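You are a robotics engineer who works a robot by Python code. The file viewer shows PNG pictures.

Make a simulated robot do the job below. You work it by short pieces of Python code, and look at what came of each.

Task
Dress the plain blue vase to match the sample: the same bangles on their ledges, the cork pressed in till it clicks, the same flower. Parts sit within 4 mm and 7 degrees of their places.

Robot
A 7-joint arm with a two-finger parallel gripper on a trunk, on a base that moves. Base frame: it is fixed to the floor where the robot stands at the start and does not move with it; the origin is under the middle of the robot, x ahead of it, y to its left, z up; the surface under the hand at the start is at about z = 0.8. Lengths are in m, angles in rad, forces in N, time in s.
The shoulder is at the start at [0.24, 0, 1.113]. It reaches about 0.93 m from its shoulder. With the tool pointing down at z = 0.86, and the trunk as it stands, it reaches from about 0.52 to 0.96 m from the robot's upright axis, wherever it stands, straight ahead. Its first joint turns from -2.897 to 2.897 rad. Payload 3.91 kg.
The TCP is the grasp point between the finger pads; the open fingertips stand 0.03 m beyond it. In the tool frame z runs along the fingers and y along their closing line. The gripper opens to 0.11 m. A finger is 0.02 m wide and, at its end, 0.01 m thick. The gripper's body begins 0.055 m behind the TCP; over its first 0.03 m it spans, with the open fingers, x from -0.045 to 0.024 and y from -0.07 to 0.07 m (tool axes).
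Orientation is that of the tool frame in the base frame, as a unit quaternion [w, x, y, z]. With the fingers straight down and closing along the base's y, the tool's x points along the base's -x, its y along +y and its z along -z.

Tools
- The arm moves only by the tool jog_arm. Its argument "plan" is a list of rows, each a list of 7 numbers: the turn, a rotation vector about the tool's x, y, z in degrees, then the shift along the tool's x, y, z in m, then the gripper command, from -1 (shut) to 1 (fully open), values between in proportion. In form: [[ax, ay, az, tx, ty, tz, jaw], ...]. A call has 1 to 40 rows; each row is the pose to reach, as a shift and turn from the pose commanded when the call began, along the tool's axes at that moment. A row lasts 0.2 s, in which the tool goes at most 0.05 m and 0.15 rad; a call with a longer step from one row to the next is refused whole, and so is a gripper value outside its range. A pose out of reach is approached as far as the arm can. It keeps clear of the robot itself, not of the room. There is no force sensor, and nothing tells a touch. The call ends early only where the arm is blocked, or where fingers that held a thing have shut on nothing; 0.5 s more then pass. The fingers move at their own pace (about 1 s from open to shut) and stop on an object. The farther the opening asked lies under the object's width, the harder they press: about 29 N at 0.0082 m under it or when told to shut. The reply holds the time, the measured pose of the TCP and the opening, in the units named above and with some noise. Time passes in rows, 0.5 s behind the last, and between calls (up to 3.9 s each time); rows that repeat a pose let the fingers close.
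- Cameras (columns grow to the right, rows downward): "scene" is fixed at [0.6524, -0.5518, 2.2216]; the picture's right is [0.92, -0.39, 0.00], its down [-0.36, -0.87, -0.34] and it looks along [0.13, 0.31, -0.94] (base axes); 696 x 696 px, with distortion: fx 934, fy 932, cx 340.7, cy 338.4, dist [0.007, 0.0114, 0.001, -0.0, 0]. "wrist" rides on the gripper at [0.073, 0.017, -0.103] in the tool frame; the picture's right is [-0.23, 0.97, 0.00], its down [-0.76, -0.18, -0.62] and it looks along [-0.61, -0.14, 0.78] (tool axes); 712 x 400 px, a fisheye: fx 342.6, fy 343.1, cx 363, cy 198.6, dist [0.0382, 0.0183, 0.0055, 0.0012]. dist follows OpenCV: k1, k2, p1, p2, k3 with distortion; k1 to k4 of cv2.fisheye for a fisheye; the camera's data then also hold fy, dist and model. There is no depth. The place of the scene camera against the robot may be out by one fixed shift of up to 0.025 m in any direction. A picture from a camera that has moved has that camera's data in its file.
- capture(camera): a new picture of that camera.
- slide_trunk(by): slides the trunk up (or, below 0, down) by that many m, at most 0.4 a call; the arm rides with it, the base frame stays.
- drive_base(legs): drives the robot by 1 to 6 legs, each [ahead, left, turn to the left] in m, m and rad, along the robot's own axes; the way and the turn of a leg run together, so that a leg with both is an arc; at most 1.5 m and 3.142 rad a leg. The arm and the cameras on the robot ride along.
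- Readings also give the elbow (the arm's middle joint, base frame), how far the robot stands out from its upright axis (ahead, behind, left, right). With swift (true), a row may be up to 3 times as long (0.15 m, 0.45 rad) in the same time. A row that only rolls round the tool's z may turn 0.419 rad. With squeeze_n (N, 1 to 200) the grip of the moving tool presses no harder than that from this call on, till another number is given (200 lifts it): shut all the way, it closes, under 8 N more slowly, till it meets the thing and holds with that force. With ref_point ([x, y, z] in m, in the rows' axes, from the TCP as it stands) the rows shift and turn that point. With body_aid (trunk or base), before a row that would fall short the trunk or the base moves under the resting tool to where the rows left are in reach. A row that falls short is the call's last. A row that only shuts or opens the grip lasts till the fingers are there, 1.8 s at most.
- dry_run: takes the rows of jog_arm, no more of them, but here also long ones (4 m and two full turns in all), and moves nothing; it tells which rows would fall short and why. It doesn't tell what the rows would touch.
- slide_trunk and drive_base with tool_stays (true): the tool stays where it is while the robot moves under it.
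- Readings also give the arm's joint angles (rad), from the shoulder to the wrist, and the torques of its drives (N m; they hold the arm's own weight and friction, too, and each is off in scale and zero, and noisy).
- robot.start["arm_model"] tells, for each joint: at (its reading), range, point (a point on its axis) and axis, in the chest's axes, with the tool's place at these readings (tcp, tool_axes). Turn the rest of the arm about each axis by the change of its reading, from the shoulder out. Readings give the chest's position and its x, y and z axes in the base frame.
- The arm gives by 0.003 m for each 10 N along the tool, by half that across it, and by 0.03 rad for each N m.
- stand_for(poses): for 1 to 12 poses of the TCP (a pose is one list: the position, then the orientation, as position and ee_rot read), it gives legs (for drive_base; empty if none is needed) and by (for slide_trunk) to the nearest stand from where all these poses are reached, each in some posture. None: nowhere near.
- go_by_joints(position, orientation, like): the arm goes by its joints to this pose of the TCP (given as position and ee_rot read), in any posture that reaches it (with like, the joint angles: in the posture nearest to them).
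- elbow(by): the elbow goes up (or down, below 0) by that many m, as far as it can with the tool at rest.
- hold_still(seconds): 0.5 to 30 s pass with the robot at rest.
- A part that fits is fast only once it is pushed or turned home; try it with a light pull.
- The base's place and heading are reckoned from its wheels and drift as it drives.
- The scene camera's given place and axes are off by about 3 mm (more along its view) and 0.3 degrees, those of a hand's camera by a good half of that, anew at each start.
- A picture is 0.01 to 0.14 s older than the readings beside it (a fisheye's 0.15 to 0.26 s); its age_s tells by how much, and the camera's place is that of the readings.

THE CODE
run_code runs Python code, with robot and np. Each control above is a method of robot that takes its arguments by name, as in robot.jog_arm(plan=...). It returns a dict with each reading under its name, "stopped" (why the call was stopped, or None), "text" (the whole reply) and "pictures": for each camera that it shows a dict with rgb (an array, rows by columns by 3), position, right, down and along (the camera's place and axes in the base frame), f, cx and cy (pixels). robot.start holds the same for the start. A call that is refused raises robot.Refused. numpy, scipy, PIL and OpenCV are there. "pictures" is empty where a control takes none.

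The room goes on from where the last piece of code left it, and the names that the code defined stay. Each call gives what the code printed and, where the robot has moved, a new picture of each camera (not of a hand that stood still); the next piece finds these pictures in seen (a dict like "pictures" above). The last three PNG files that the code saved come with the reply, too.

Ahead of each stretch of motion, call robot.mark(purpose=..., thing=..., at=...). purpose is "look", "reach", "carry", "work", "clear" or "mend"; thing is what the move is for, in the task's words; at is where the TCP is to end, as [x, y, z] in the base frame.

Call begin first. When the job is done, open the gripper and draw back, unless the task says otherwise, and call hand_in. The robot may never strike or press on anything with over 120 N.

Request:
begin()

```text
The code runs in /workdir/runs/start0.
clock: 0.0
position: [0.5628, 0.2634, 1.1387]
ee_rot: [0.0, 0.0, 1.0, -0.001]
grip_width: 0.11
joint angles: [-1.679, 1.819, 1.121, 1.899, 1.171, 1.895, 2.798]
joint torques: [0.87, 14.51, -9.23, -2.42, -0.04, 0.19, -0.12]
elbow: [0.2348, 0.3465, 1.2163]
trunk travel left (down, up): [-0.628, 0.054]
robot x, y, heading: [0.0017, 0.0026, -0.001]
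stands out: [0.609, 0.34, 0.416, 0.34]
chest position: [0.1397, 0.0006, 1.1125]
chest axes: [[1.0, 0.0, 0.0], [0.0, 1.0, 0.0], [0.0, 0.0, 1.0]]
at 0 s; pictures: scene, wrist
```

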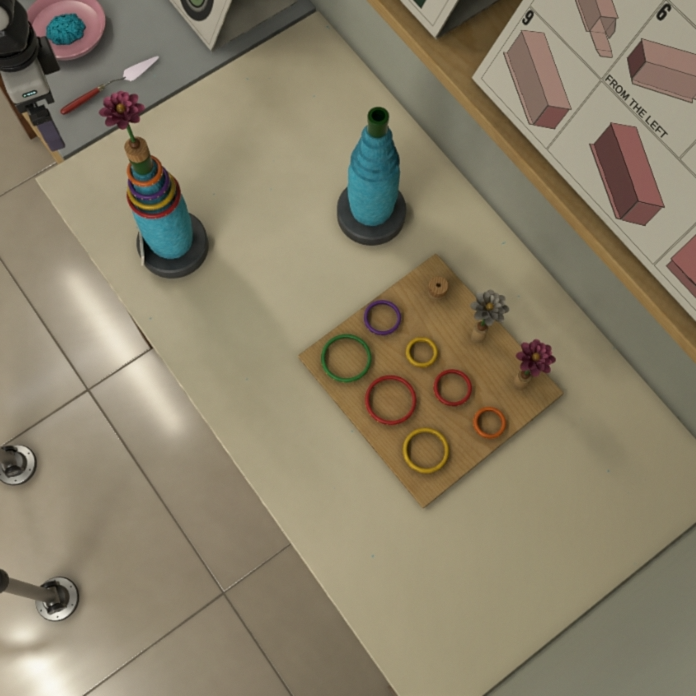

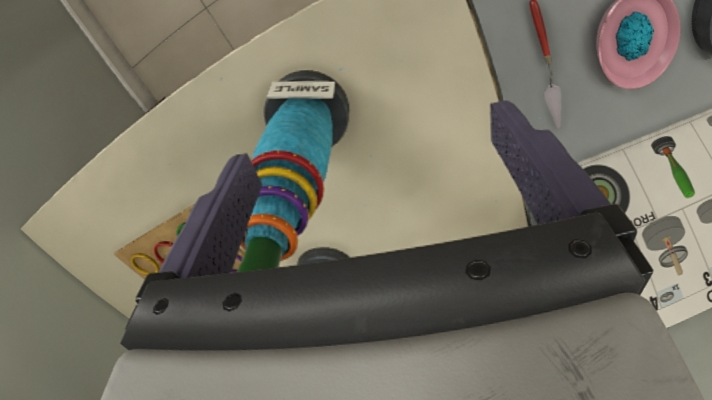

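```python
import cv2, json
from PIL import Image
print(robot.start.keys())
for k,v in robot.start.items():
    if k!='pictures': print(k, v)
for c,p in robot.start['pictures'].items():
    print(c,{k:v for k,v in p.items() if k!='rgb'})
def crop(p,box,s,name):
    im=Image.fromarray(p['rgb'] if isinstance(p,dict) else p).crop(box); im=im.resize((im.width*s,im.height*s),Image.BICUBIC); im.save(name)
S0=robot.start['pictures']['scene'];W0=robot.start['pictures']['wrist']
crop(S0,(80,80,230,290),5,'a.png')
crop(S0,(290,240,580,520),4,'b.png')
crop(S0,(310,90,440,260),6,'c.png')
```

```text
dict_keys(['stopped', 'text', 'clock', 'position', 'ee_rot', 'grip_width', 'joint angles', 'joint torques', 'elbow', 'trunk travel left (down, up)', 'robot x, y, heading', 'stands out', 'chest position', 'chest axes', 'pictures', 'arm_model'])
stopped None
text clock: 0.0
position: [0.5628, 0.2634, 1.1387]
ee_rot: [0.0, 0.0, 1.0, -0.001]
grip_width: 0.11
joint angles: [-1.679, 1.819, 1.121, 1.899, 1.171, 1.895, 2.798]
joint torques: [0.87, 14.51, -9.23, -2.42, -0.04, 0.19, -0.12]
elbow: [0.2348, 0.3465, 1.2163]
trunk travel left (down, up): [-0.628, 0.054]
robot x, y, heading: [0.0017, 0.0026, -0.001]
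stands out: [0.609, 0.34, 0.416, 0.34]
chest position: [0.1397, 0.0006, 1.1125]
chest axes: [[1.0, 0.0, 0.0], [0.0, 1.0, 0.0], [0.0, 0.0, 1.0]]
clock 0.0
position [0.5628, 0.2634, 1.1387]
ee_rot [0.0, 0.0, 1.0, -0.001]
grip_width 0.11
joint angles [-1.679, 1.819, 1.121, 1.899, 1.171, 1.895, 2.798]
joint torques [0.87, 14.51, -9.23, -2.42, -0.04, 0.19, -0.12]
elbow [0.2348, 0.3465, 1.2163]
trunk travel left (down, up) [-0.628, 0.054]
robot x, y, heading [0.0017, 0.0026, -0.001]
stands out [0.609, 0.34, 0.416, 0.34]
chest position [0.1397, 0.0006, 1.1125]
chest axes [[1.0, 0.0, 0.0], [0.0, 1.0, 0.0], [0.0, 0.0, 1.0]]
arm_model {'at': [-1.67848, 1.81846, 1.12085, 1.89944, 1.17199, 1.89595, 2.79741], 'range': [[-2.86234, 2.86234], [-1.15192, 2.16421], [-2.56563, 2.56563], [0.03491, 2.56563], [-2.86234, 2.86234], [-2.00713, 2.00713], [-3.00197, 3.00197]], 'point': [[0.1, 0.0, 0.1], [0.1, 0.0, 0.0], [0.0887, 0.1041, 0.0265], [0.0945, 0.3467, 0.1031], [0.204, 0.3419, 0.153], [0.4224, 0.2636, 0.2313], [0.4224, 0.2636, 0.1613]], 'axis': [[0.0, 0.0, -1.0], [0.9942, 0.1075, 0.0], [-0.1042, 0.9639, 0.2452], [0.4086, 0.2663, -0.873], [0.8918, -0.3198, 0.3199], [0.3374, 0.9413, 0.0002], [0.0006, 0.0, -1.0]], 'slides': [False, False, False, False, False, False, False], 'tcp': [0.4225, 0.2636, 0.0263], 'tool_axes': [[-1.0, 0.0, -0.0006], [0.0, 1.0, 0.0], [0.0006, 0.0, -1.0]]}
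scene {'position': array([ 0.6524, -0.5518,  2.2216]), 'right': array([ 0.922 , -0.3872,  0.    ]), 'down': array([-0.3645, -0.8678, -0.3376]), 'along': array([ 0.1307,  0.3113, -0.9413]), 'f': 934.0, 'cx': 340.7, 'cy': 338.4, 'fy': 932.0, 'dist': array([ 0.007 ,  0.0114,  0.001 , -0.    ,  0.    ]), 'model': 'radial', 'age_s': 0.082}
wrist {'position': array([0.4917, 0.2811, 1.2433]), 'right': array([0.2278, 0.9738, 0.0012]), 'down': array([ 0.7618, -0.179 ,  0.6226]), 'along': array([ 0.6064, -0.1409, -0.7825]), 'f': 342.6, 'cx': 363.0, 'cy': 198.6, 'fy': 343.1, 'dist': array([0.0382, 0.0183, 0.0055, 0.0012]), 'model': 'fisheye', 'age_s': 0.212}
at 0 s; pictures: a.png, b.png, c.png
```

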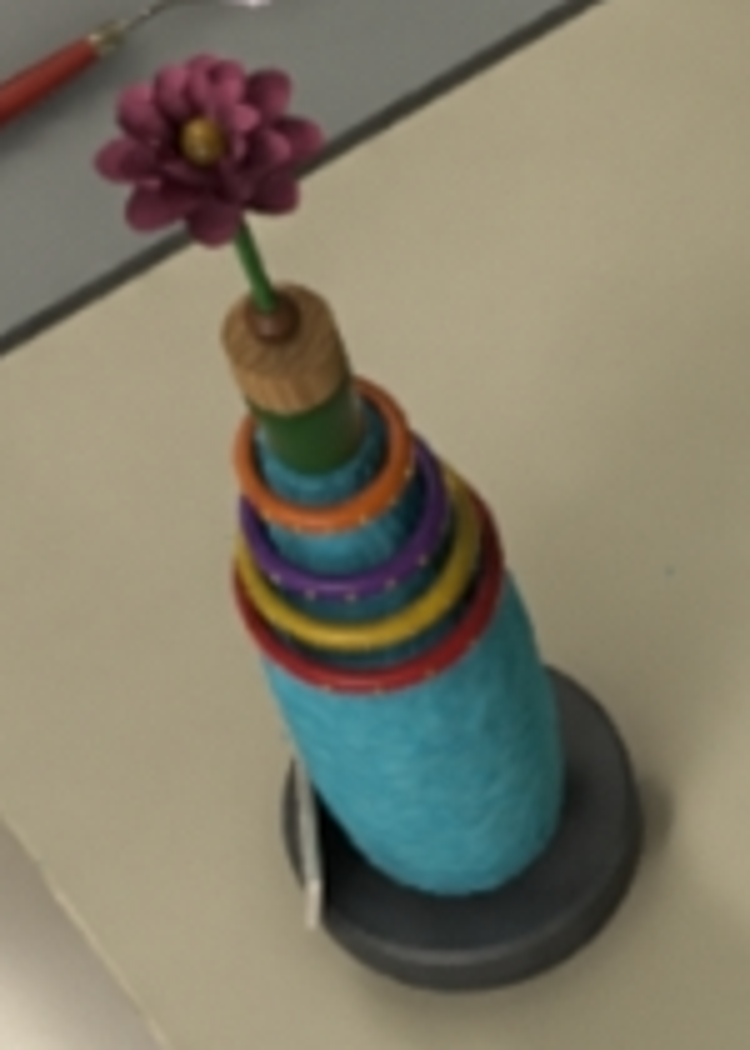

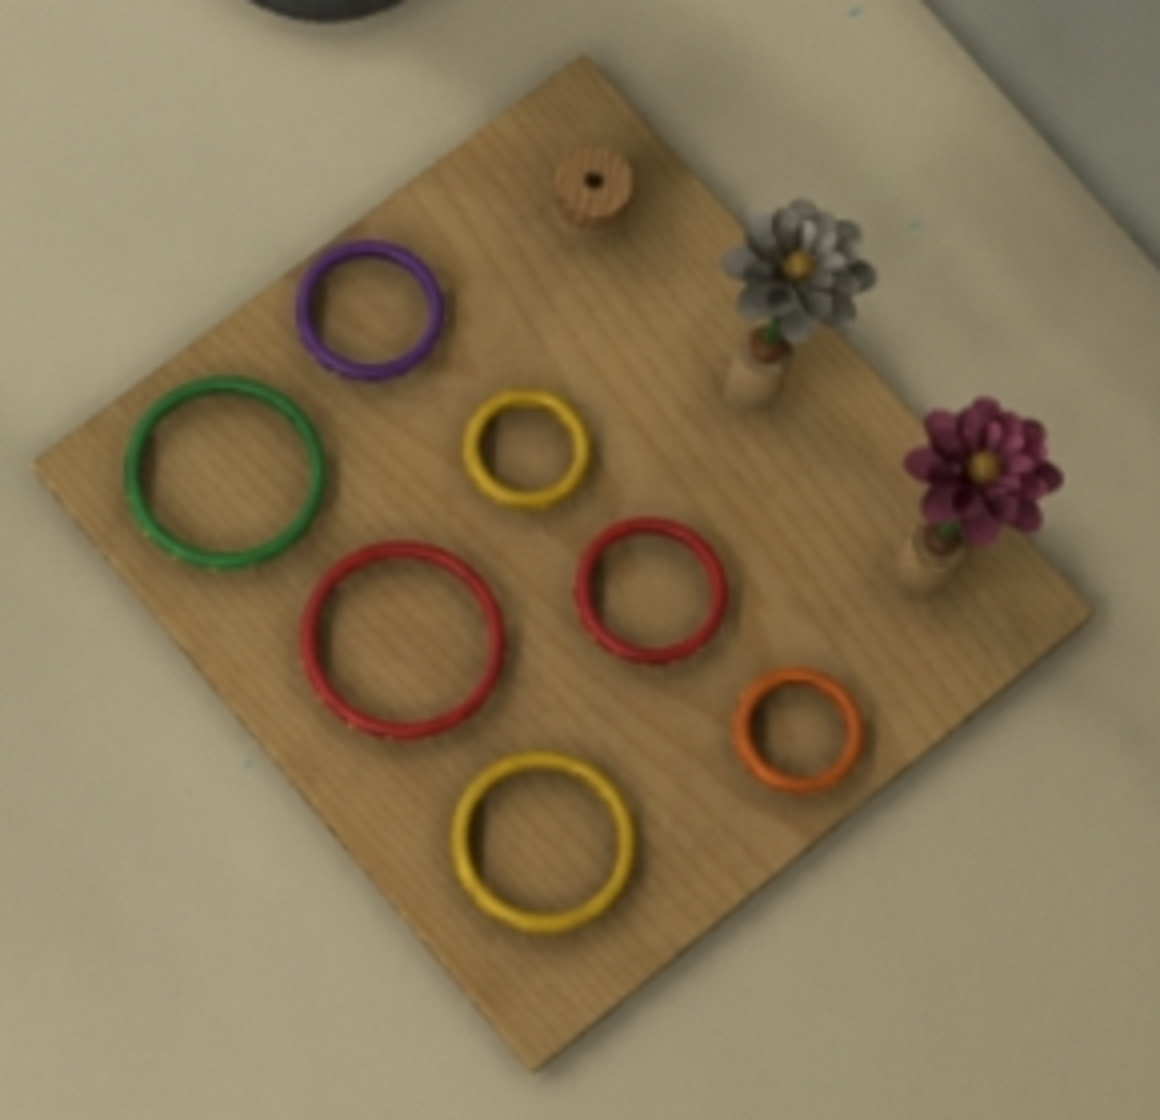

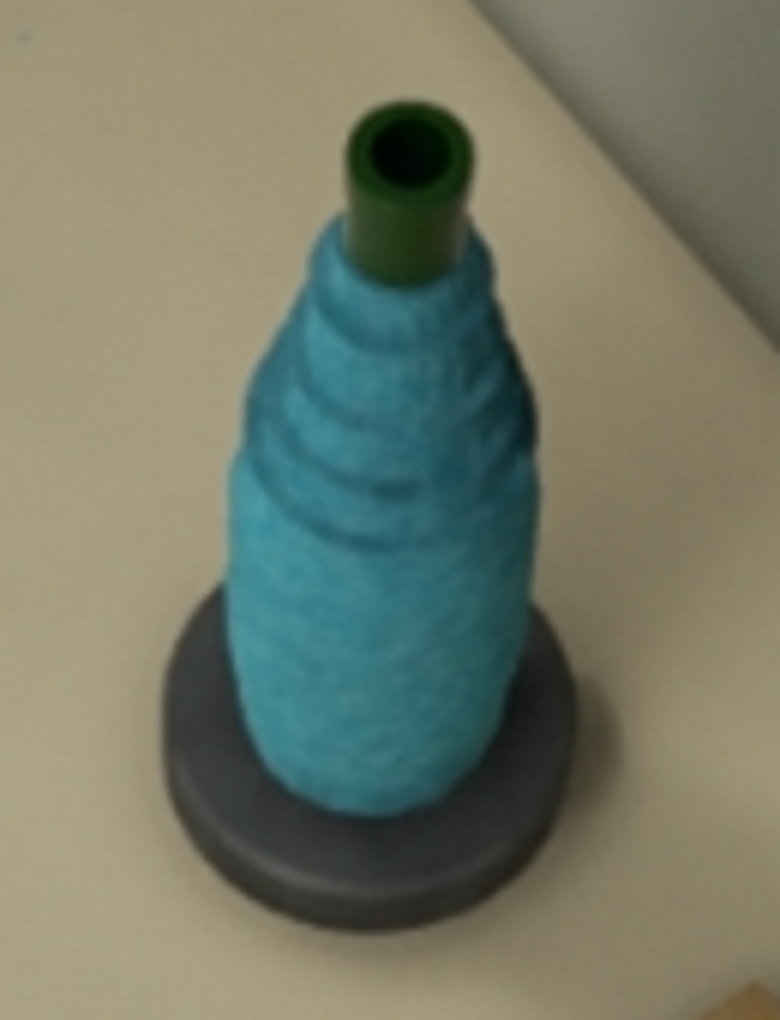

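```python
from scipy.spatial.transform import Rotation as Rot
from scipy.optimize import least_squares
def camR(p): return np.array([p['right'],p['down'],p['along']]).T
def proj(p,X):
    X=np.atleast_2d(np.array(X,float)); c=(X-p['position'])@camR(p)
    d=p['dist']
    if p['model']=='fisheye':
        r=np.hypot(c[:,0],c[:,1]); th=np.arctan2(r,c[:,2])
        td=th*(1+d[0]*th**2+d[1]*th**4+d[2]*th**6+d[3]*th**8)
        x=c[:,0]/np.maximum(r,1e-12)*td;y=c[:,1]/np.maximum(r,1e-12)*td
    else:
        a=c[:,0]/c[:,2];b=c[:,1]/c[:,2];r2=a*a+b*b
        k=1+d[0]*r2+d[1]*r2**2+d[4]*r2**3
        x=a*k+2*d[2]*a*b+d[3]*(r2+2*a*a); y=b*k+d[2]*(r2+2*b*b)+2*d[3]*a*b
    return np.stack([p['f']*x+p['cx'],p['fy']*y+p['cy']],1)
def ray(p,uv):
    uv=np.atleast_2d(np.array(uv,float))
    K=np.array([[p['f'],0,p['cx']],[0,p['fy'],p['cy']],[0,0,1]])
    if p['model']=='fisheye':
        x=(uv[:,0]-p['cx'])/p['f'];y=(uv[:,1]-p['cy'])/p['fy'];td=np.hypot(x,y);th=td.copy();d=p['dist']
        for _ in range(20):
            f=th*(1+d[0]*th**2+d[1]*th**4+d[2]*th**6+d[3]*th**8)-td
            th-=f/(1+3*d[0]*th**2+5*d[1]*th**4+7*d[2]*th**6+9*d[3]*th**8)
        s=np.sin(th)/np.maximum(td,1e-12); c=np.stack([x*s,y*s,np.cos(th)],1)
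    else:
        n=cv2.undistortPoints(uv.reshape(-1,1,2),K,np.array(p['dist'])).reshape(-1,2)
        c=np.c_[n,np.ones(len(n))]; c/=np.linalg.norm(c,axis=1)[:,None]
    return c@camR(p).T
def onz(p,uv,z):
    r=ray(p,uv); return p['position']+r*((z-p['position'][2])/r[:,2])[:,None]
def tri(obs):
    A=np.zeros((3,3));b=np.zeros(3)
    for p,uv in obs:
        r=ray(p,uv)[0];M=np.eye(3)-np.outer(r,r);A+=M;b+=M@p['position']
    X=np.linalg.solve(A,b)
    return X,[ (proj(p,X)[0]-uv).round(1) for p,uv in obs]
np.set_printoptions(precision=4,suppress=True,linewidth=150)
r=robot.capture(camera='scene'); print(r['text'])
def avg(cam,n=6):
    ps=[robot.capture(camera=cam)['pictures'][cam] for _ in range(n)]
    p=dict(ps[-1]); p['f32']=np.mean([q['rgb'].astype(np.float32) for q in ps],0); p['rgb']=p['f32'].round().astype(np.uint8)
    for k in ['position','right','down','along']: p[k]=np.mean([q[k] for q in ps],0)
    return p
S0a=avg('scene',4);W0a=avg('wrist',4)
print(S0a['position'],W0a['position'],W0['position'])
for n,uv in dict(green=(346,358),redL=(391,400),yelL=(426,450.5),purple=(382.5,317.5),yelS=(421.7,352.3),redS=(452.7,387.7),orange=(489.5,422.5),cork=(438.3,288),gflo=(478,336),mflo=(521.5,383)).items():
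    print(n,onz(S0,uv,0.815))
print('vase base',onz(S0,(371.6,213),0.81),'sample base',onz(S0,(172.5,245),0.81))
print('table',onz(S0,[(37,180),(318,12),(400,695),(485,695),(695,525),(695,430)],0.8))
crop(W0a,(200,50,400,300),4,'a.png')
crop(W0a,(0,0,712,400),2,'b.png')
crop(S0a,(0,0,140,200),5,'c.png')
```

```text
taken
[ 0.6524 -0.5518  2.2216] [0.4917 0.2811 1.2433] [0.4917 0.2811 1.2433]
green [[ 0.8426 -0.1204  0.815 ]]
redL [[ 0.8805 -0.2115  0.815 ]]
yelL [[ 0.8974 -0.3059  0.815 ]]
purple [[ 0.9238 -0.0796  0.815 ]]
yelS [[ 0.9574 -0.1582  0.815 ]]
redS [[ 0.9779 -0.2306  0.815 ]]
orange [[ 1.0065 -0.3037  0.815 ]]
cork [[ 1.0284 -0.0675  0.815 ]]
gflo [[ 1.052  -0.1679  0.815 ]]
mflo [[ 1.0809 -0.2655  0.815 ]]
vase base [[0.9837 0.1026 0.81  ]] sample base [[0.6543 0.1762 0.81  ]]
table [[ 0.4805  0.3884  0.8   ]
 [ 1.0599  0.5271  0.8   ]
 [ 0.7188 -0.6109  0.8   ]
 [ 0.8301 -0.6574  0.8   ]
 [ 1.226  -0.5638  0.8   ]
 [ 1.3005 -0.4356  0.8   ]]
at 0 s; pictures: a.png, b.png, c.png
```

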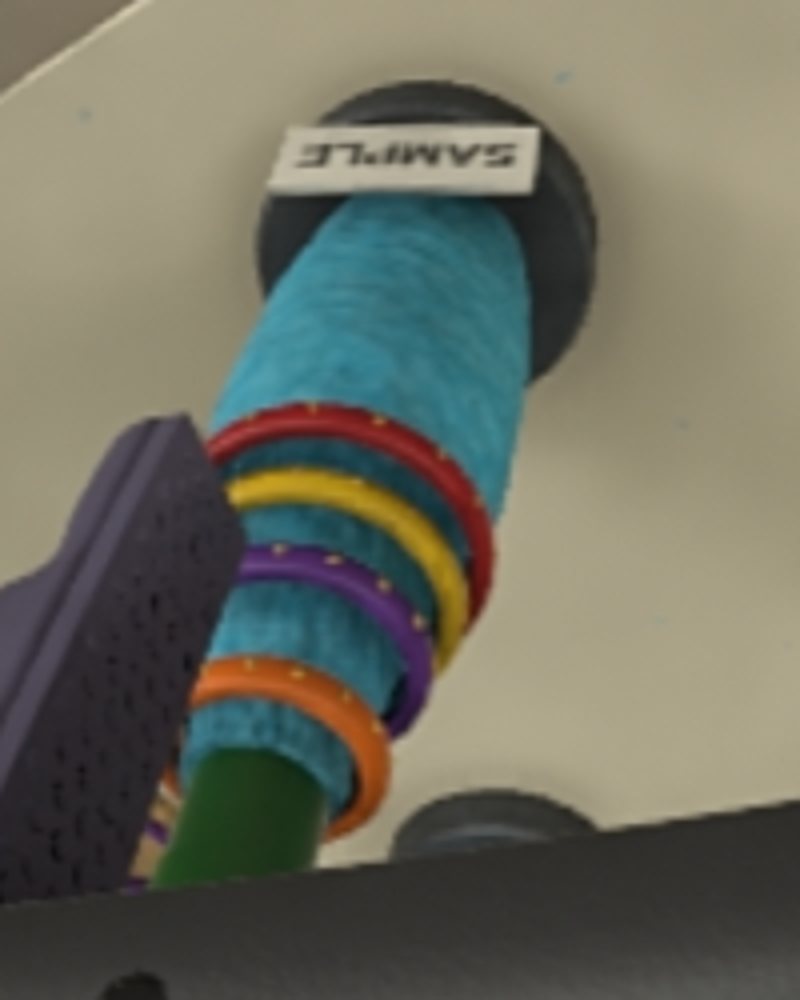

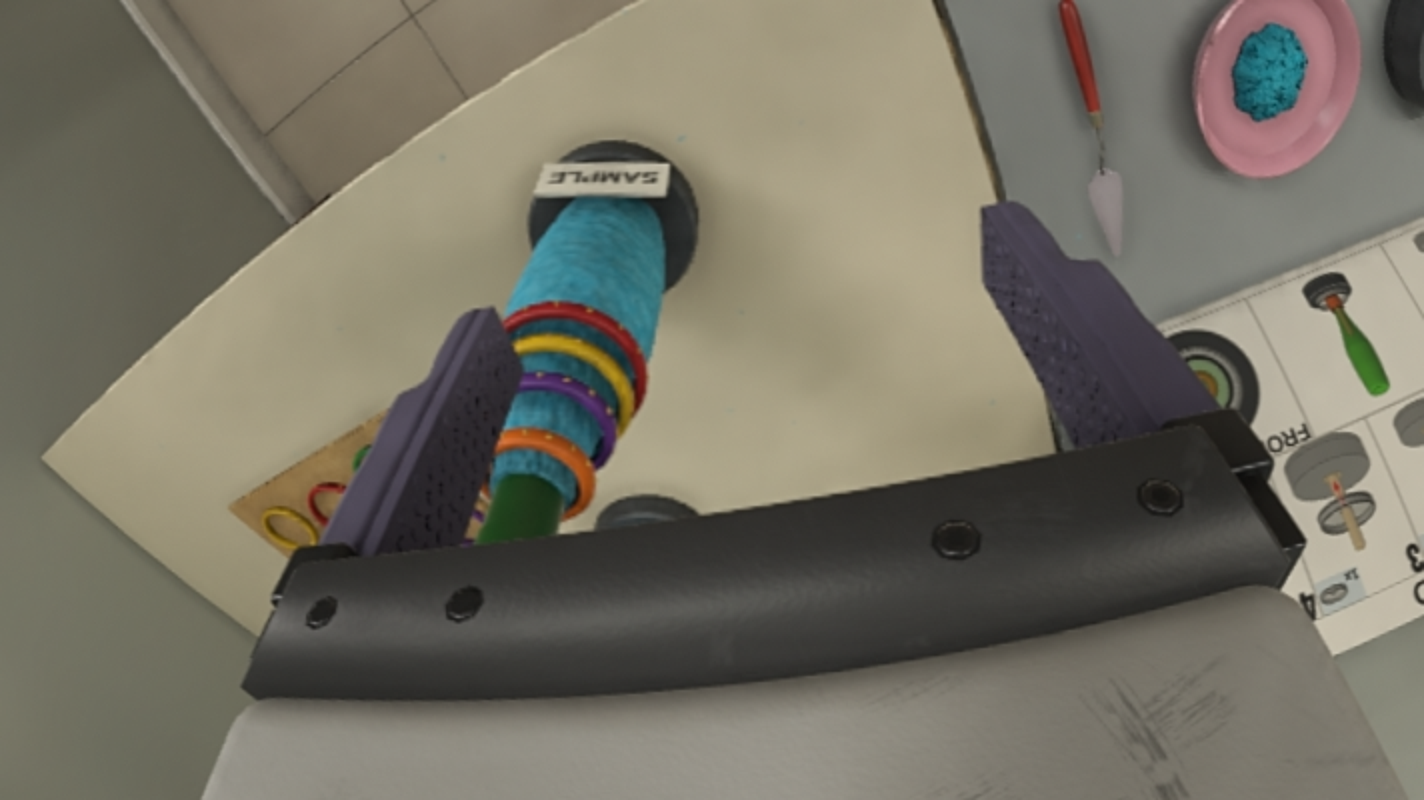

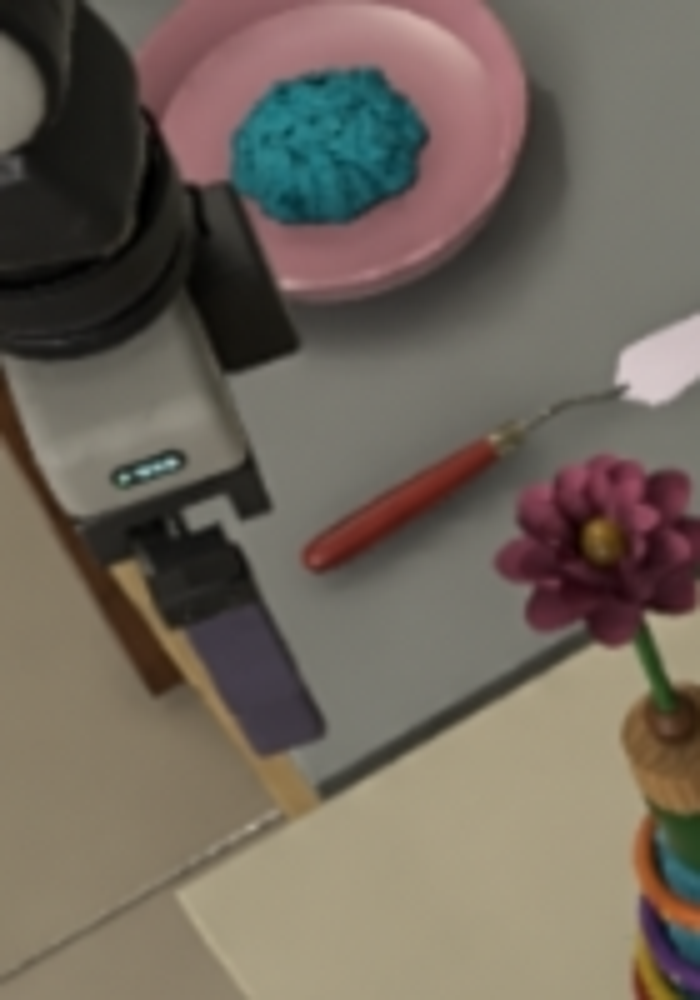

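```python
def gcrop(p,box,s,name,step=10,gain=1.0,pts=None,curves=None):
    a=p['rgb'] if isinstance(p,dict) else p
    x0,y0,x1,y1=[int(v) for v in box]
    im=np.array(Image.fromarray(a).crop((x0,y0,x1,y1)).resize(((x1-x0)*s,(y1-y0)*s),Image.BICUBIC))
    im=np.ascontiguousarray(np.clip(im*float(gain),0,255).astype(np.uint8))
    T=lambda u,v:((u-x0+.5)*s-.5,(v-y0+.5)*s-.5)
    if step:
        for u in range((x0//step+1)*step,x1,step):
            X=int(T(u,0)[0]);cv2.line(im,(X,0),(X,8),(255,255,255),1);cv2.putText(im,str(u),(X-12,20),0,.35,(255,255,255),1)
            for v in range((y0//step+1)*step,y1,step): cv2.circle(im,(X,int(T(0,v)[1])),1,(255,255,255),-1)
        for v in range((y0//step+1)*step,y1,step):
            Y=int(T(0,v)[1]);cv2.line(im,(0,Y),(8,Y),(255,255,255),1);cv2.putText(im,str(v),(10,Y+4),0,.35,(255,255,255),1)
    if pts is not None:
        for u,v in pts: cv2.drawMarker(im,tuple(int(round(k)) for k in T(u,v)),(255,0,255),cv2.MARKER_CROSS,9,1)
    if curves is not None:
        for c in curves:
            q=np.stack(T(c[:,0],c[:,1]),1); cv2.polylines(im,[(q*16).round().astype(np.int32)],False,(255,255,255),1,cv2.LINE_AA,4)
    if name: Image.fromarray(im).save(name)
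    return im
def q2R(q): return Rot.from_quat([q[1],q[2],q[3],q[0]]).as_matrix()
def R2q(R):
    q=Rot.from_matrix(R).as_quat(); return [q[3],q[0],q[1],q[2]]
P=np.array(robot.start['position']);R=q2R(robot.start['ee_rot'])
fp=np.array([[sx*.01,sy*y,.03] for sx in(-1,1) for sy in (-1,1) for y in (.055,.065)])@R.T+P
gcrop(S0a,(10,80,170,200),7,'a.png',pts=proj(S0a,fp),gain=1.3)
gcrop(W0a,(150,0,650,280),3,'b.png',step=20,pts=proj(W0a,fp),gain=1.2)
gcrop(S0a,(100,130,260,290),7,'c.png',gain=1.3)
```

```text
at 0 s; pictures: a.png, b.png, c.png
```

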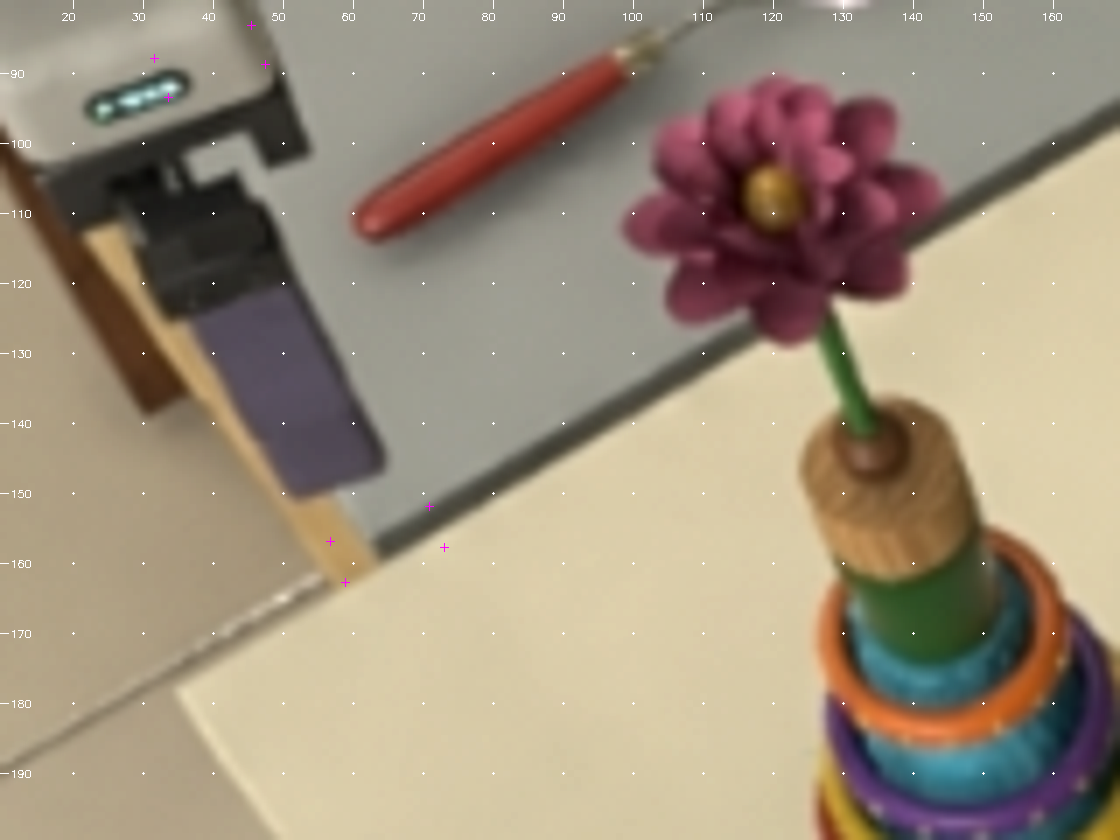

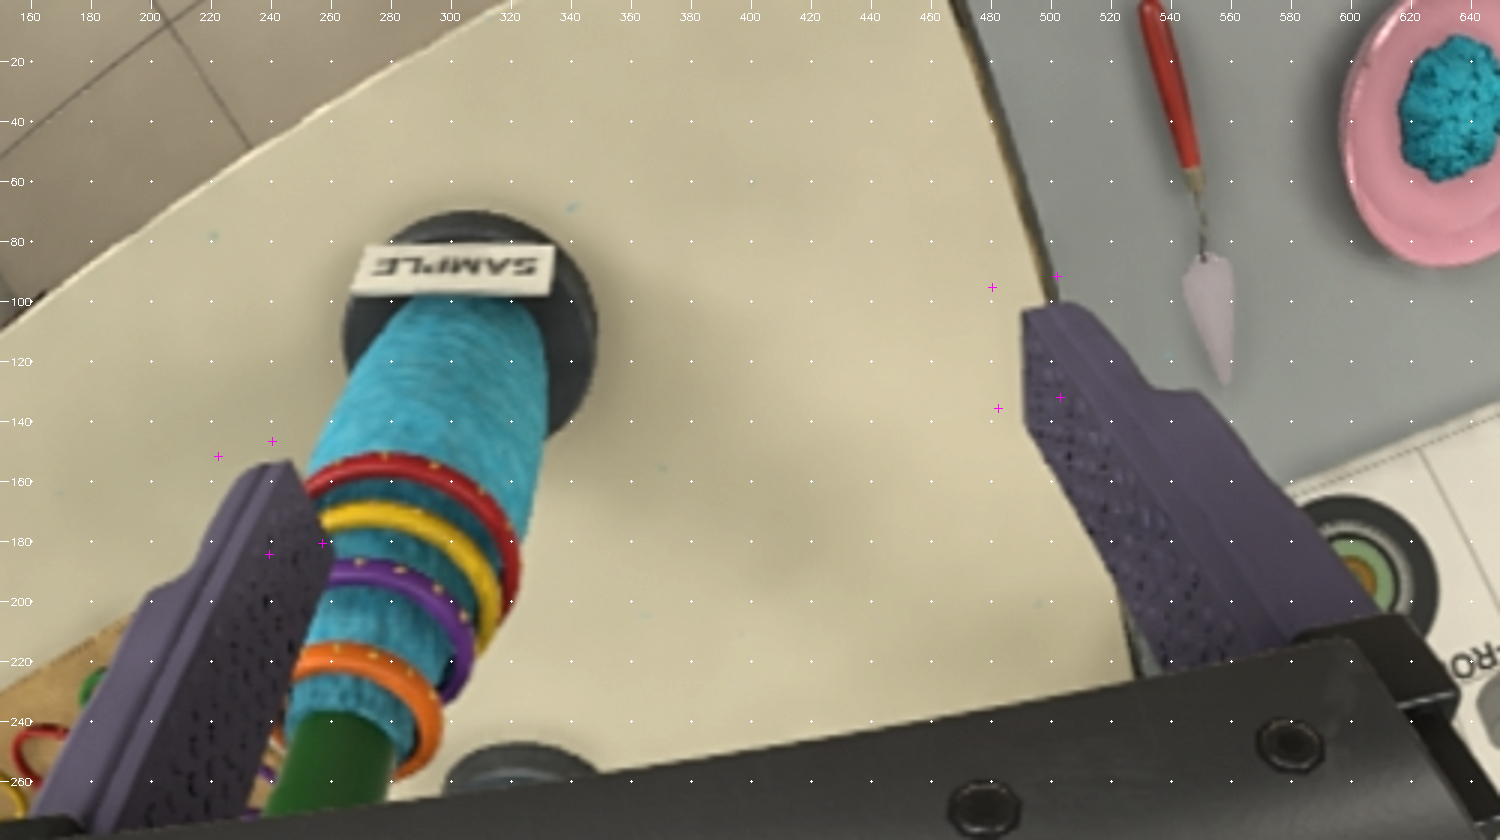

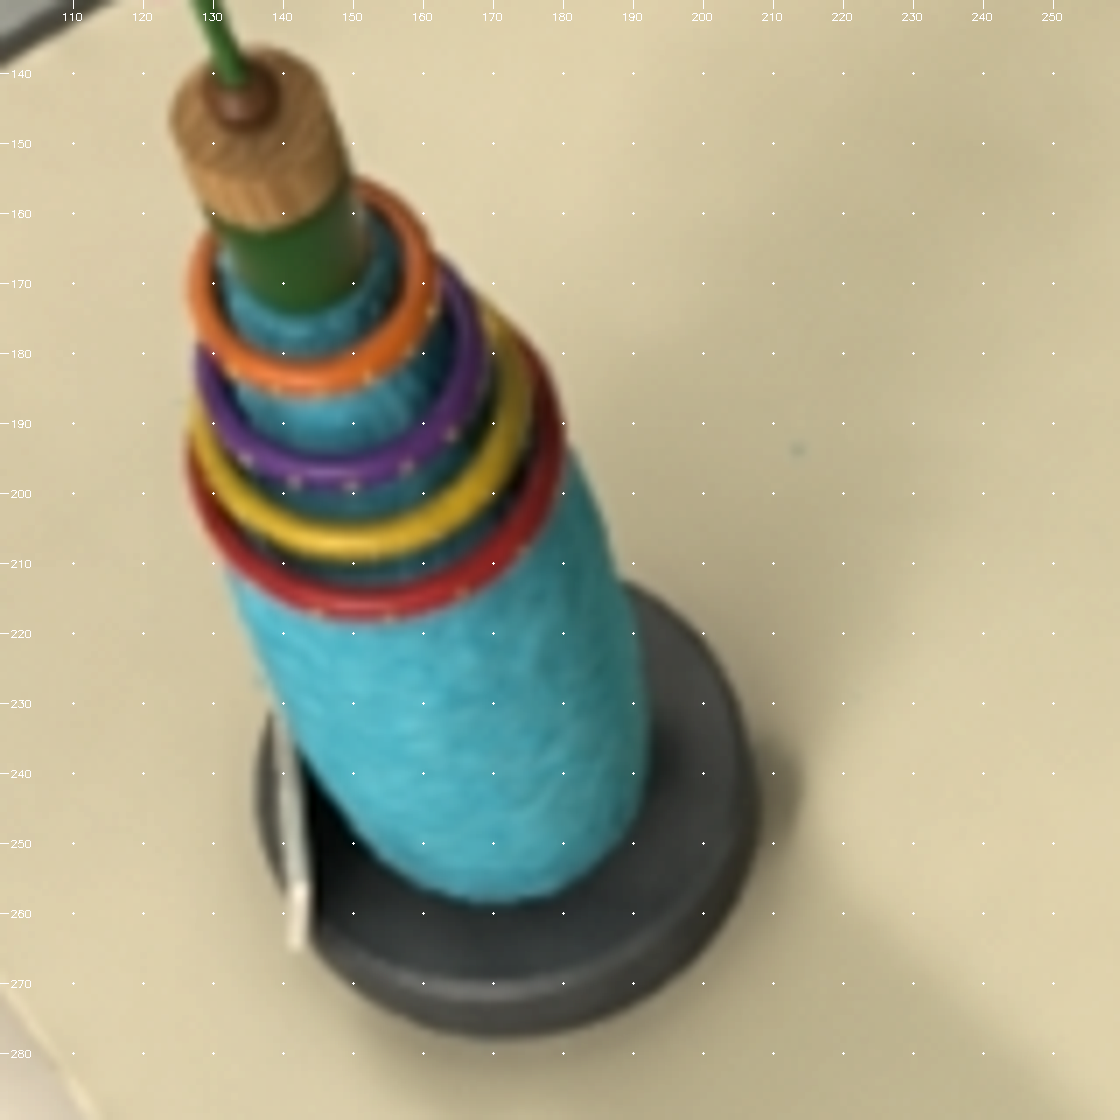

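```python
a=gcrop(S0a,(90,40,170,100),8,None); b=gcrop(S0a,(390,430,470,520),8,None); c=gcrop(W0a,(105,200,205,290),8,None)
Image.fromarray(np.hstack([b,c])).save('a.png');Image.fromarray(a).save('b.png')
for uv in [(370.5,155.5),(340.5,69),(220.5,78.3),(365,204.5),(496,200.5)]:
    X=onz(W0a,uv,0.8);print(uv,X,proj(S0a,X)+[-7,-9])
g=S0a['f32'];d=g[...,2]-g[...,0]; d=d-cv2.medianBlur(d,5)
Image.fromarray(np.clip(128+d*12,0,255).astype(np.uint8)).resize((1392,1392)).save('c.png')
```

```text
(370.5, 155.5) [[0.757  0.2312 0.8   ]] [[212.6615 190.6   ]]
(340.5, 69) [[0.6167 0.222  0.8   ]] [[136.3864 223.7191]]
(220.5, 78.3) [[0.5829 0.0574 0.8   ]] [[149.154  315.0546]]
(365, 204.5) [[0.8483 0.2017 0.8   ]] [[268.7671 186.3848]]
(496, 200.5) [[0.8923 0.4255 0.8   ]] [[245.9231  75.735 ]]
at 0 s; pictures: a.png, b.png, c.png
```

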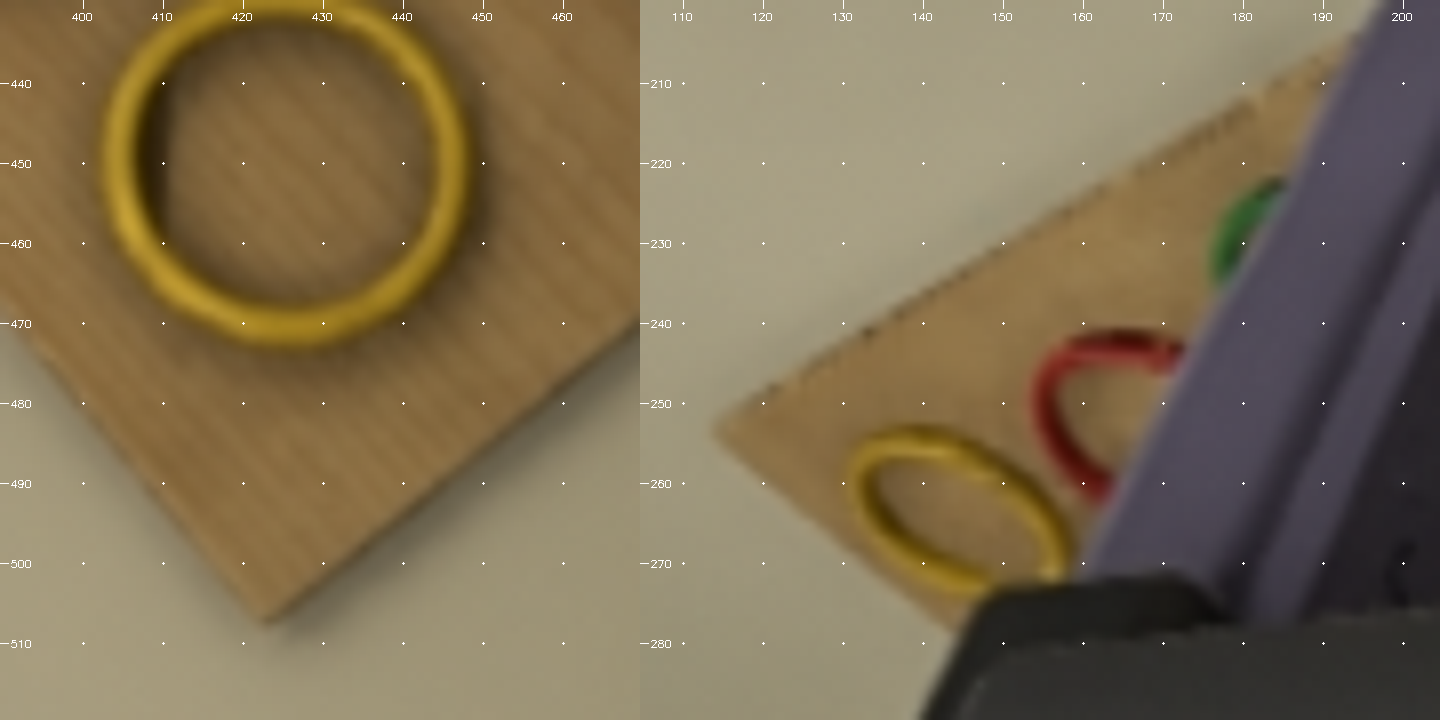

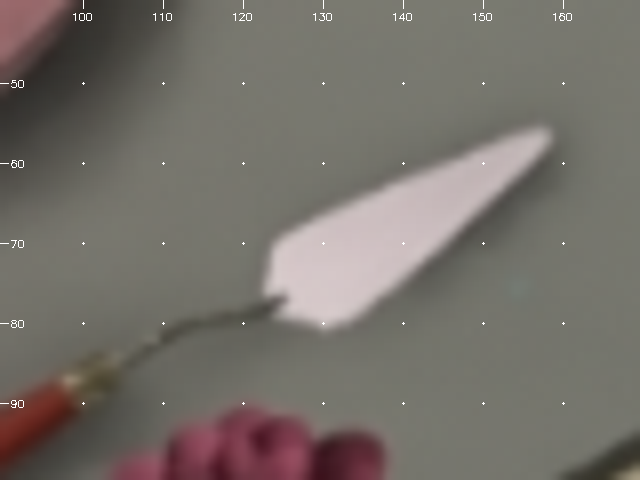

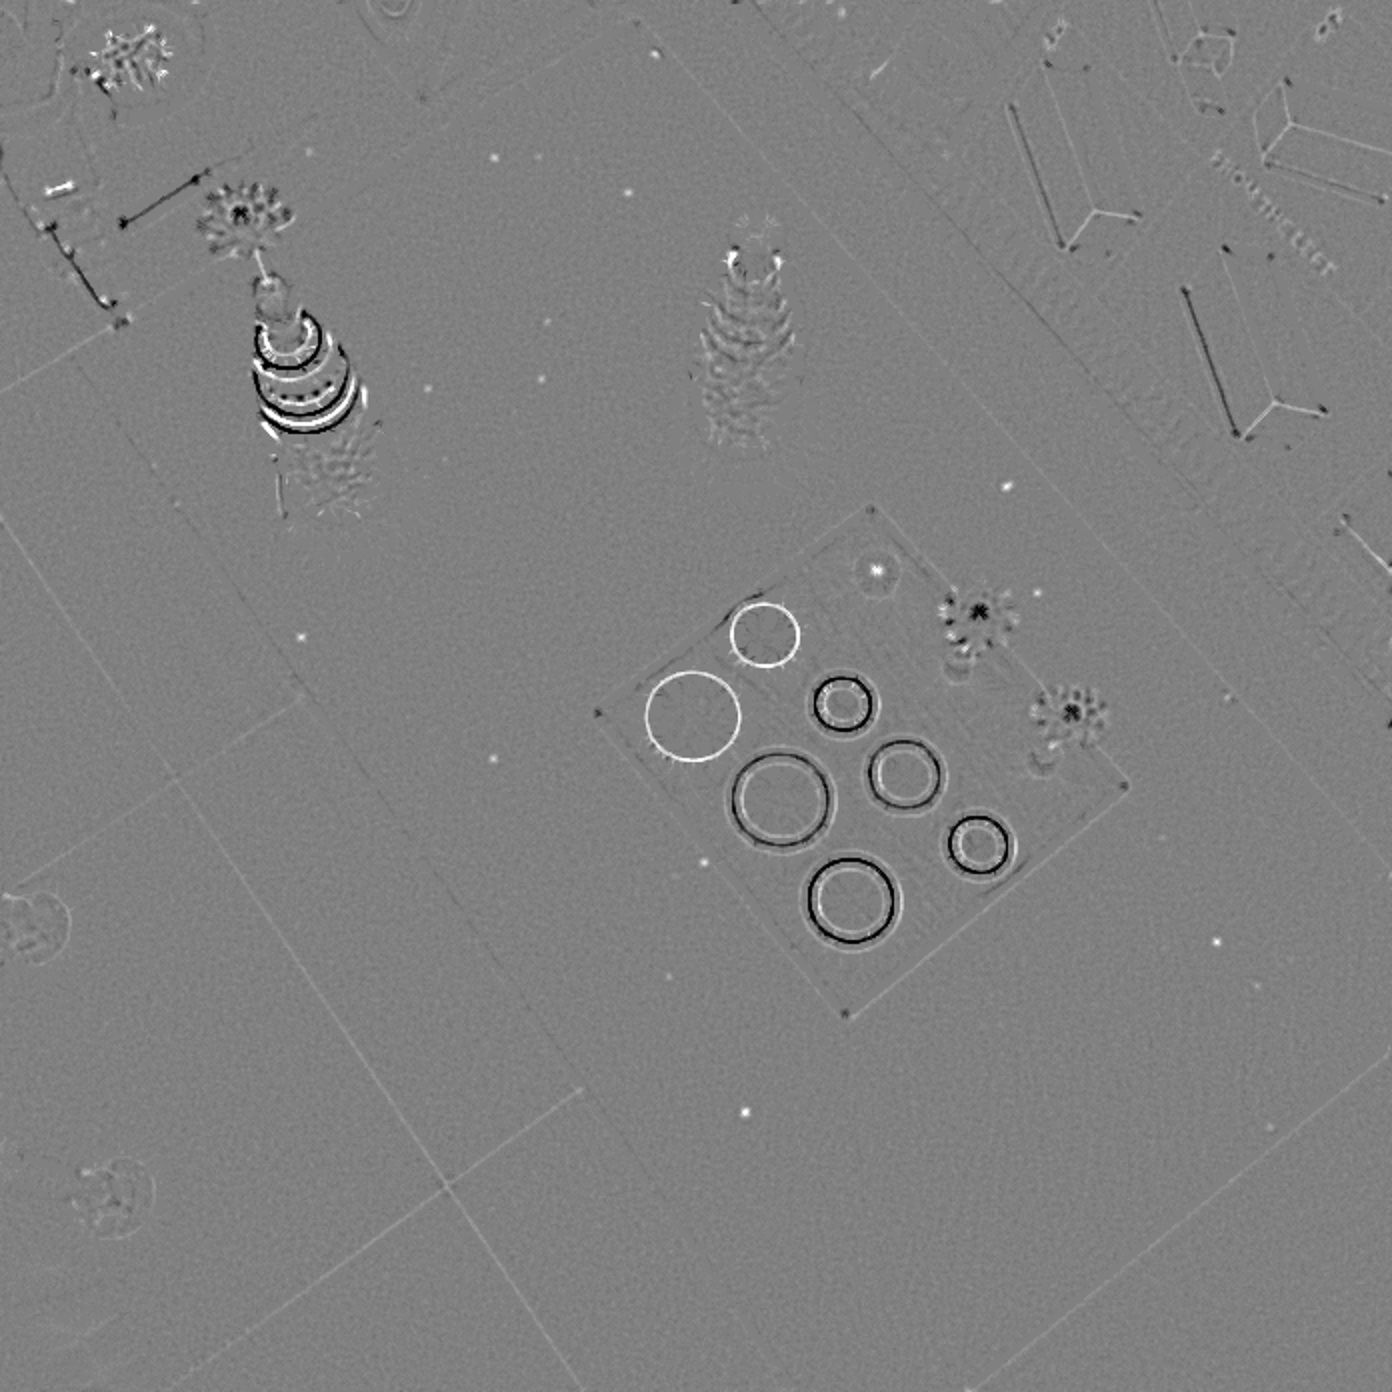

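```python
def speckmap(p,k=9):
    g=p['f32'] if 'f32' in p else p['rgb'].astype(np.float32)
    d=g[...,2]-g[...,0]
    from scipy.ndimage import median_filter
    return cv2.GaussianBlur(d-median_filter(d,k),(0,0),0.8)
def peak(m,uv,w=5):
    u,v=int(round(uv[0])),int(round(uv[1]))
    if u<w+2 or v<w+2 or u>m.shape[1]-w-3 or v>m.shape[0]-w-3: return None,0
    s=m[v-w:v+w+1,u-w:u+w+1];j,i=np.unravel_index(s.argmax(),s.shape);u+=i-w;v+=j-w
    t=m[v-2:v+3,u-2:u+3]; t=np.clip(t-0.4*m[v,u],0,None);yy,xx=np.mgrid[-2:3,-2:3]
    return np.array([u+(t*xx).sum()/t.sum(),v+(t*yy).sum()/t.sum()]),m[v,u]
ms=speckmap(S0a);mw=speckmap(W0a)
sp=[(494,157),(539,156),(628,192),(547,322),(541,379),(428,388),(301,637),(493,759),(704,862),(668,976),(745,1112),(1007,486),(1037,592),(1216,942),(1256,986),(1269,1127),(655,54),(1228,697),(445,459)]
SP=np.array([peak(ms,np.array(u)/2-.25,2)[0] for u in sp])
pairs=[]
for i,s in enumerate(SP):
    X=onz(S0a,s+[6,6],0.8);w=proj(W0a,X)[0];q,val=peak(mw,w,7)
    print(i,s,X[0],w,q,val)
```

```text
0 [246.7724  78.4224] [0.8922 0.4262 0.8   ] [496.3936 200.4015] [495.694  200.7544] 8.043673
1 [268.9559  77.8853] [0.9293 0.4119 0.8   ] [488.4164 217.4146] [487.2748 217.968 ] 1.4354167
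2 [313.6728  95.8282] [0.9888 0.346  0.8   ] [454.7722 246.1918] [447.4504 243.5836] 0.7987355
3 [273.2538 160.348 ] [0.8745 0.2521 0.8   ] [397.202  210.8244] [396.3632 210.8312] 4.2369056
4 [270.2277 189.0474] [0.8492 0.2019 0.8   ] [365.2826 204.8826] [364.4228 204.8   ] 6.281192
5 [213.5215 193.9457] [0.7565 0.2307 0.8   ] [370.0679 155.2928] [369.8337 155.6246] 5.937886
6 [150.2836 318.2339] [0.5829 0.0571 0.8   ] [220.2477  78.4055] [220.4871  78.4626] 9.433764
7 [246.3133 378.9061] [ 0.6899 -0.0998  0.8   ] [169.0621 164.778 ] [169.4183 163.8203] 4.805899
8 [351.6197 430.745 ] [ 0.8109 -0.2422  0.8   ] [147.6759 228.6106] [147.4831 226.4915] 3.142444
9 [334.003  487.8755] [ 0.7511 -0.3139  0.8   ] [108.2772 212.3662] [108.835  211.9761] 0.72889966
10 [372.2751 555.6685] [ 0.7644 -0.4293  0.8   ] [ 80.2136 225.0786] [ 80.3253 222.9837] 3.333332
11 [503.2011 242.6532] [ 1.1719 -0.0433  0.8   ] [297.5586 320.4516] [298.901  321.7151] 0.5964543
12 [518.305  295.9199] [ 1.152  -0.1395  0.8   ] [259.6545 319.112 ] [267.1791 324.2771] 0.60737884
13 [607.8905 470.5343] [ 1.1488 -0.4517  0.8   ] [165.8183 323.0677] [171.1077 323.7474] 0.5584491
14 [628.1274 492.4473] [ 1.161  -0.4933  0.8   ] [158.0573 325.572 ] [160.8827 330.9186] 0.4183057
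15 [634.538  562.9763] [ 1.1188 -0.5891  0.8   ] [127.5576 318.1537] [127.8394 320.8356] 1.415989
16 [326.9683  26.8673] [1.0676 0.4734 0.8   ] [514.8986 259.9725] [519.2979 266.8952] 0.78270936
17 [613.1954 348.0534] [ 1.2519 -0.2794  0.8   ] [232.1757 340.243 ] [233.1595 346.3327] 0.51993847
18 [221.9211 229.2767] [0.7463 0.1624 0.8   ] [324.8233 158.6467] [320.4097 166.1857] 6.6634855
at 0 s; pictures: none, as the robot has not moved
```

```python
ids=[0,3,4,5,6,7,8,10]
WS={i:peak(mw,proj(W0a,onz(S0a,SP[i]+[6,6],0.8))[0],4)[0] for i in ids}
def adj(p,dt,dr=(0,0,0)):
    q=dict(p);Rm=Rot.from_rotvec(dr).as_matrix();q['position']=p['position']+np.array(dt)
    for k in('right','down','along'): q[k]=Rm@p[k]
    return q
fo=np.array([[.01,-.063,.029],[-.01,-.063,.029]])@R.T+P
def res(x):
    s=adj(S0a,x[:3],x[3:6]);w=adj(W0a,x[6:9],x[9:12]);zt=x[12]
    X=onz(s,SP[ids],zt);r=[(proj(w,X)-np.array([WS[i] for i in ids])).ravel()/0.3]
    r.append((proj(s,fo).mean(0)-[58,148.8])/1.0)
    r+= [x[:3]/0.015,x[3:6]/0.004,x[6:9]/0.002,x[9:12]/0.004]
    return np.concatenate(r)
o=least_squares(res,np.r_[np.zeros(12),0.8],x_scale=0.01);print(o.x,o.fun.round(1));print(np.sqrt(np.diag(np.linalg.inv(o.jac.T@o.jac))))
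x0cal=o.x
Sc=adj(S0a,o.x[:3],o.x[3:6]);Wc=adj(W0a,o.x[6:9],o.x[9:12])
print('board corner',tri([(Sc,(423,507.3)),(Wc,(113.8,253.7))]))
print('yellow',tri([(Sc,(425.3,450)),(Wc,(144,263.5))]))
from scipy.ndimage import map_coordinates
def circ(c,r,n=72,Rm=np.eye(3),a0=0,a1=2*np.pi):
    t=np.linspace(a0,a1,n);return np.array(c)+r*np.c_[np.cos(t),np.sin(t),0*t]@Rm.T
def score(p,col):
    g=(p['f32'] if 'f32' in p else p['rgb'].astype(np.float32))+3;r,gg,b=g[...,0],g[...,1],g[...,2];s=r+gg+b
    return {'red':(r-1.5*gg+0.5*b)/s,'yellow':(gg-b)/s,'purple':(b-gg)/s,'orange':(r-gg*0.5-b*0.5)/s,'green':(gg-r)/s}[col]
def ringpts(p,col,c,r,w=0.009,n=60,Rm=np.eye(3),thr=0.05):
    m=score(p,col);out=[]
    for t in np.linspace(0,2*np.pi,n,endpoint=False):
        e=Rm@np.array([np.cos(t),np.sin(t),0]);tg=Rm@np.array([-np.sin(t),np.cos(t),0]);X=np.array(c)+r*e
        u=proj(p,X)[0];v=X-p['position'];nn=np.cross(tg,v);nn/=np.linalg.norm(nn)
        if nn@e<0: nn=-nn
        s=np.linspace(-w,w,61);uv=proj(p,X+s[:,None]*nn)
        if uv.min()<1 or uv[:,0].max()>m.shape[1]-2 or uv[:,1].max()>m.shape[0]-2: continue
        f=map_coordinates(m,[uv[:,1],uv[:,0]],order=1);k=10+f[10:-10].argmax()
        b0=f[:k].min();b1=f[k:].min()
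        if f[k]-max(b0,b1)<thr: continue
        top=np.median(f[f>(f[k]+max(b0,b1))/2])
        h=(top+b0)/2;i=np.where(f>h)[0];i=i[i>f[:k].argmin()][0];a=i-(f[i]-h)/(f[i]-f[i-1])
        h=(top+b1)/2;j=np.where(f>h)[0];j=j[j<k+f[k:].argmin()][-1];b=j+(f[j]-h)/(f[j]-f[j+1])
        I=lambda q:[np.interp(q,np.arange(61),uv[:,0]),np.interp(q,np.arange(61),uv[:,1])]
        out.append(I(a)+I(b)+[t,(b-a)/60*2*w])
    return np.array(out)
def fitring(p,col,c,r,z):
    for it in range(3):
        q=ringpts(p,col,[c[0],c[1],z],r);X=onz(p,(q[:,:2]+q[:,2:4])/2,z)
        o=least_squares(lambda x:np.hypot(X[:,0]-x[0],X[:,1]-x[1])-x[2],[c[0],c[1],r],loss='soft_l1',f_scale=0.0005);c=o.x[:2];r=o.x[2]
    return o.x,np.median(q[:,5]),np.std(o.fun),len(q)
rings=dict(green=('green',(346,358),.037),redL=('red',(391,400),.037),yelL=('yellow',(426,450.5),.033),purple=('purple',(382.5,317.5),.027),yelS=('yellow',(421.7,352.3),.023),redS=('red',(452.7,387.7),.027),orange=('orange',(489.5,422.5),.022))
for n,(col,uv,r) in rings.items():
    print(n,fitring(Sc,col,onz(Sc,uv,0.81)[0],r,0.81))
```

```text
[-0.0004 -0.0113 -0.0129  0.0011 -0.0021 -0.0032 -0.0016 -0.0003  0.     -0.0049 -0.0008  0.0027  0.801 ] [-0.1  0.9  0.2 -0.3  0.5 -0.5 -1.  -0.6  0.5 -0.2 -0.6 -0.4  0.2  1.3  0.2  0.  -0.4  0.3 -0.  -0.8 -0.9  0.3 -0.5 -0.8 -0.8 -0.1  0.  -1.2 -0.2
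  0.7]
[0.0045 0.0073 0.0105 0.0028 0.0032 0.0028 0.0015 0.0018 0.0018 0.0014 0.0025 0.0028 0.0043]
board corner (array([ 0.8594, -0.3944,  0.8075]), [array([-0.1,  0.1]), array([0., 0.])])
yellow (array([ 0.8972, -0.3178,  0.8136]), [array([-0.5,  0.5]), array([0.3, 0.3])])
green (array([ 0.8456, -0.1323,  0.0368]), np.float64(0.006835612394660711), np.float64(0.00011958681341684959), 60)
redL (array([ 0.8824, -0.2226,  0.0367]), np.float64(0.006976807267963885), np.float64(0.00012943030293574936), 60)
yelL (array([ 0.8995, -0.3167,  0.0317]), np.float64(0.009500794159434736), np.float64(0.0002208299223703278), 60)
purple (array([ 0.926 , -0.0916,  0.0267]), np.float64(0.0072687685534358025), np.float64(0.00012267850806412482), 60)
yelS (array([ 0.96  , -0.1702,  0.0214]), np.float64(0.009737680833041669), np.float64(0.00020076937198958185), 60)
redS (array([ 0.9797, -0.2421,  0.0267]), np.float64(0.006973411537706852), np.float64(0.00018793610859219265), 60)
orange (array([ 1.0083, -0.3155,  0.0214]), np.float64(0.008444462960958481), np.float64(0.0002070031135396719), 60)
at 0 s; pictures: none, as the robot has not moved
```

```python
def raycirc(p,uv,c,r,Rm=np.eye(3)):
    C=proj(p,circ(c,r,721,Rm));uv=np.atleast_2d(uv)
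    d=np.linalg.norm(uv[:,None]-C[None,:-1],axis=2);k=d.argmin(1);t=C[k+1]-C[k];t/=np.linalg.norm(t,axis=1)[:,None]
    e=uv-C[k];return e[:,0]*t[:,1]-e[:,1]*t[:,0]
def fs(pts,x0,y0,s): return (np.array(pts,float)+.5)/s-.5+[x0,y0]
so={'red':fs([(195,470),(225,535),(290,590),(360,605),(440,592),(510,545),(550,450),(530,370)],100,130,7),
'yellow':fs([(203,435),(235,490),(290,530),(340,542),(410,528),(480,480),(513,400),(497,335)],100,130,7),
'purple':fs([(207,375),(235,435),(290,466),(340,470),(400,452),(455,405),(472,345),(455,285)],100,130,7),
'orange':fs([(203,290),(220,340),(265,373),(310,380),(370,360),(410,315),(420,260),(400,212),(365,190),(212,245)],100,130,7)}
wo={'red':fs([(220,450),(270,424),(325,417),(385,432),(440,472),(475,530),(482,580)],200,50,4),
'yellow':fs([(240,492),(300,484),(360,497),(410,530),(445,580),(452,630)],200,50,4),
'purple':fs([(250,562),(300,562),(350,580),(395,615),(417,665),(408,715)],200,50,4),
'orange':fs([(205,685),(255,675),(305,686),(350,720),(372,770),(358,815)],200,50,4)}
def res(x):
    r=[]
    for i,k in enumerate(so):
        c=[x[0],x[1],x[2+i]];r+=[raycirc(Sc,so[k],c,x[6+i]),raycirc(Wc,wo[k],c,x[6+i])]
    return np.concatenate(r)
o=least_squares(res,[.655,.165,.97,.99,1.01,1.03,.037,.032,.027,.022],x_scale=.01,diff_step=1e-4);print(o.x,o.fun.std())
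sx=o.x
def zaxis(p,uv,xy):
    o=least_squares(lambda z:proj(p,[xy[0],xy[1],z[0]])[0]-uv,[1.0]);return o.x[0].round(4),o.fun.round(1)
for n,uv in dict(flower=(120,107.7),corktop=(135.3,146),bead=(134,143),basetop=(171,241.5)).items(): print(n,zaxis(Sc,np.array(uv),sx[:2]))
cv=[proj(Sc,circ([sx[0],sx[1],sx[2+i]],sx[6+i])) for i in range(4)]+[proj(Sc,circ([sx[0],sx[1],z],.058)) for z in(.801,.821)]
gcrop(Sc,(90,80,230,290),6,'a.png',gain=1.3,curves=cv)
gcrop(Sc,(320,95,425,255),8,'b.png',gain=1.5)
gcrop(Sc,(420,265,570,400),8,'c.png',gain=1.6)
```

```text
[0.6604 0.1606 0.9845 1.0041 1.0251 1.0544 0.0371 0.0324 0.0277 0.0224] 0.40582811979267774
flower (np.float64(1.2059), array([ 0.2, -0.1]))
corktop (np.float64(1.1155), array([-0.2,  0.1]))
bead (np.float64(1.1231), array([-0.1,  0. ]))
basetop (np.float64(0.8227), array([ 0.8, -0.3]))
at 0 s; pictures: a.png, b.png, c.png
```

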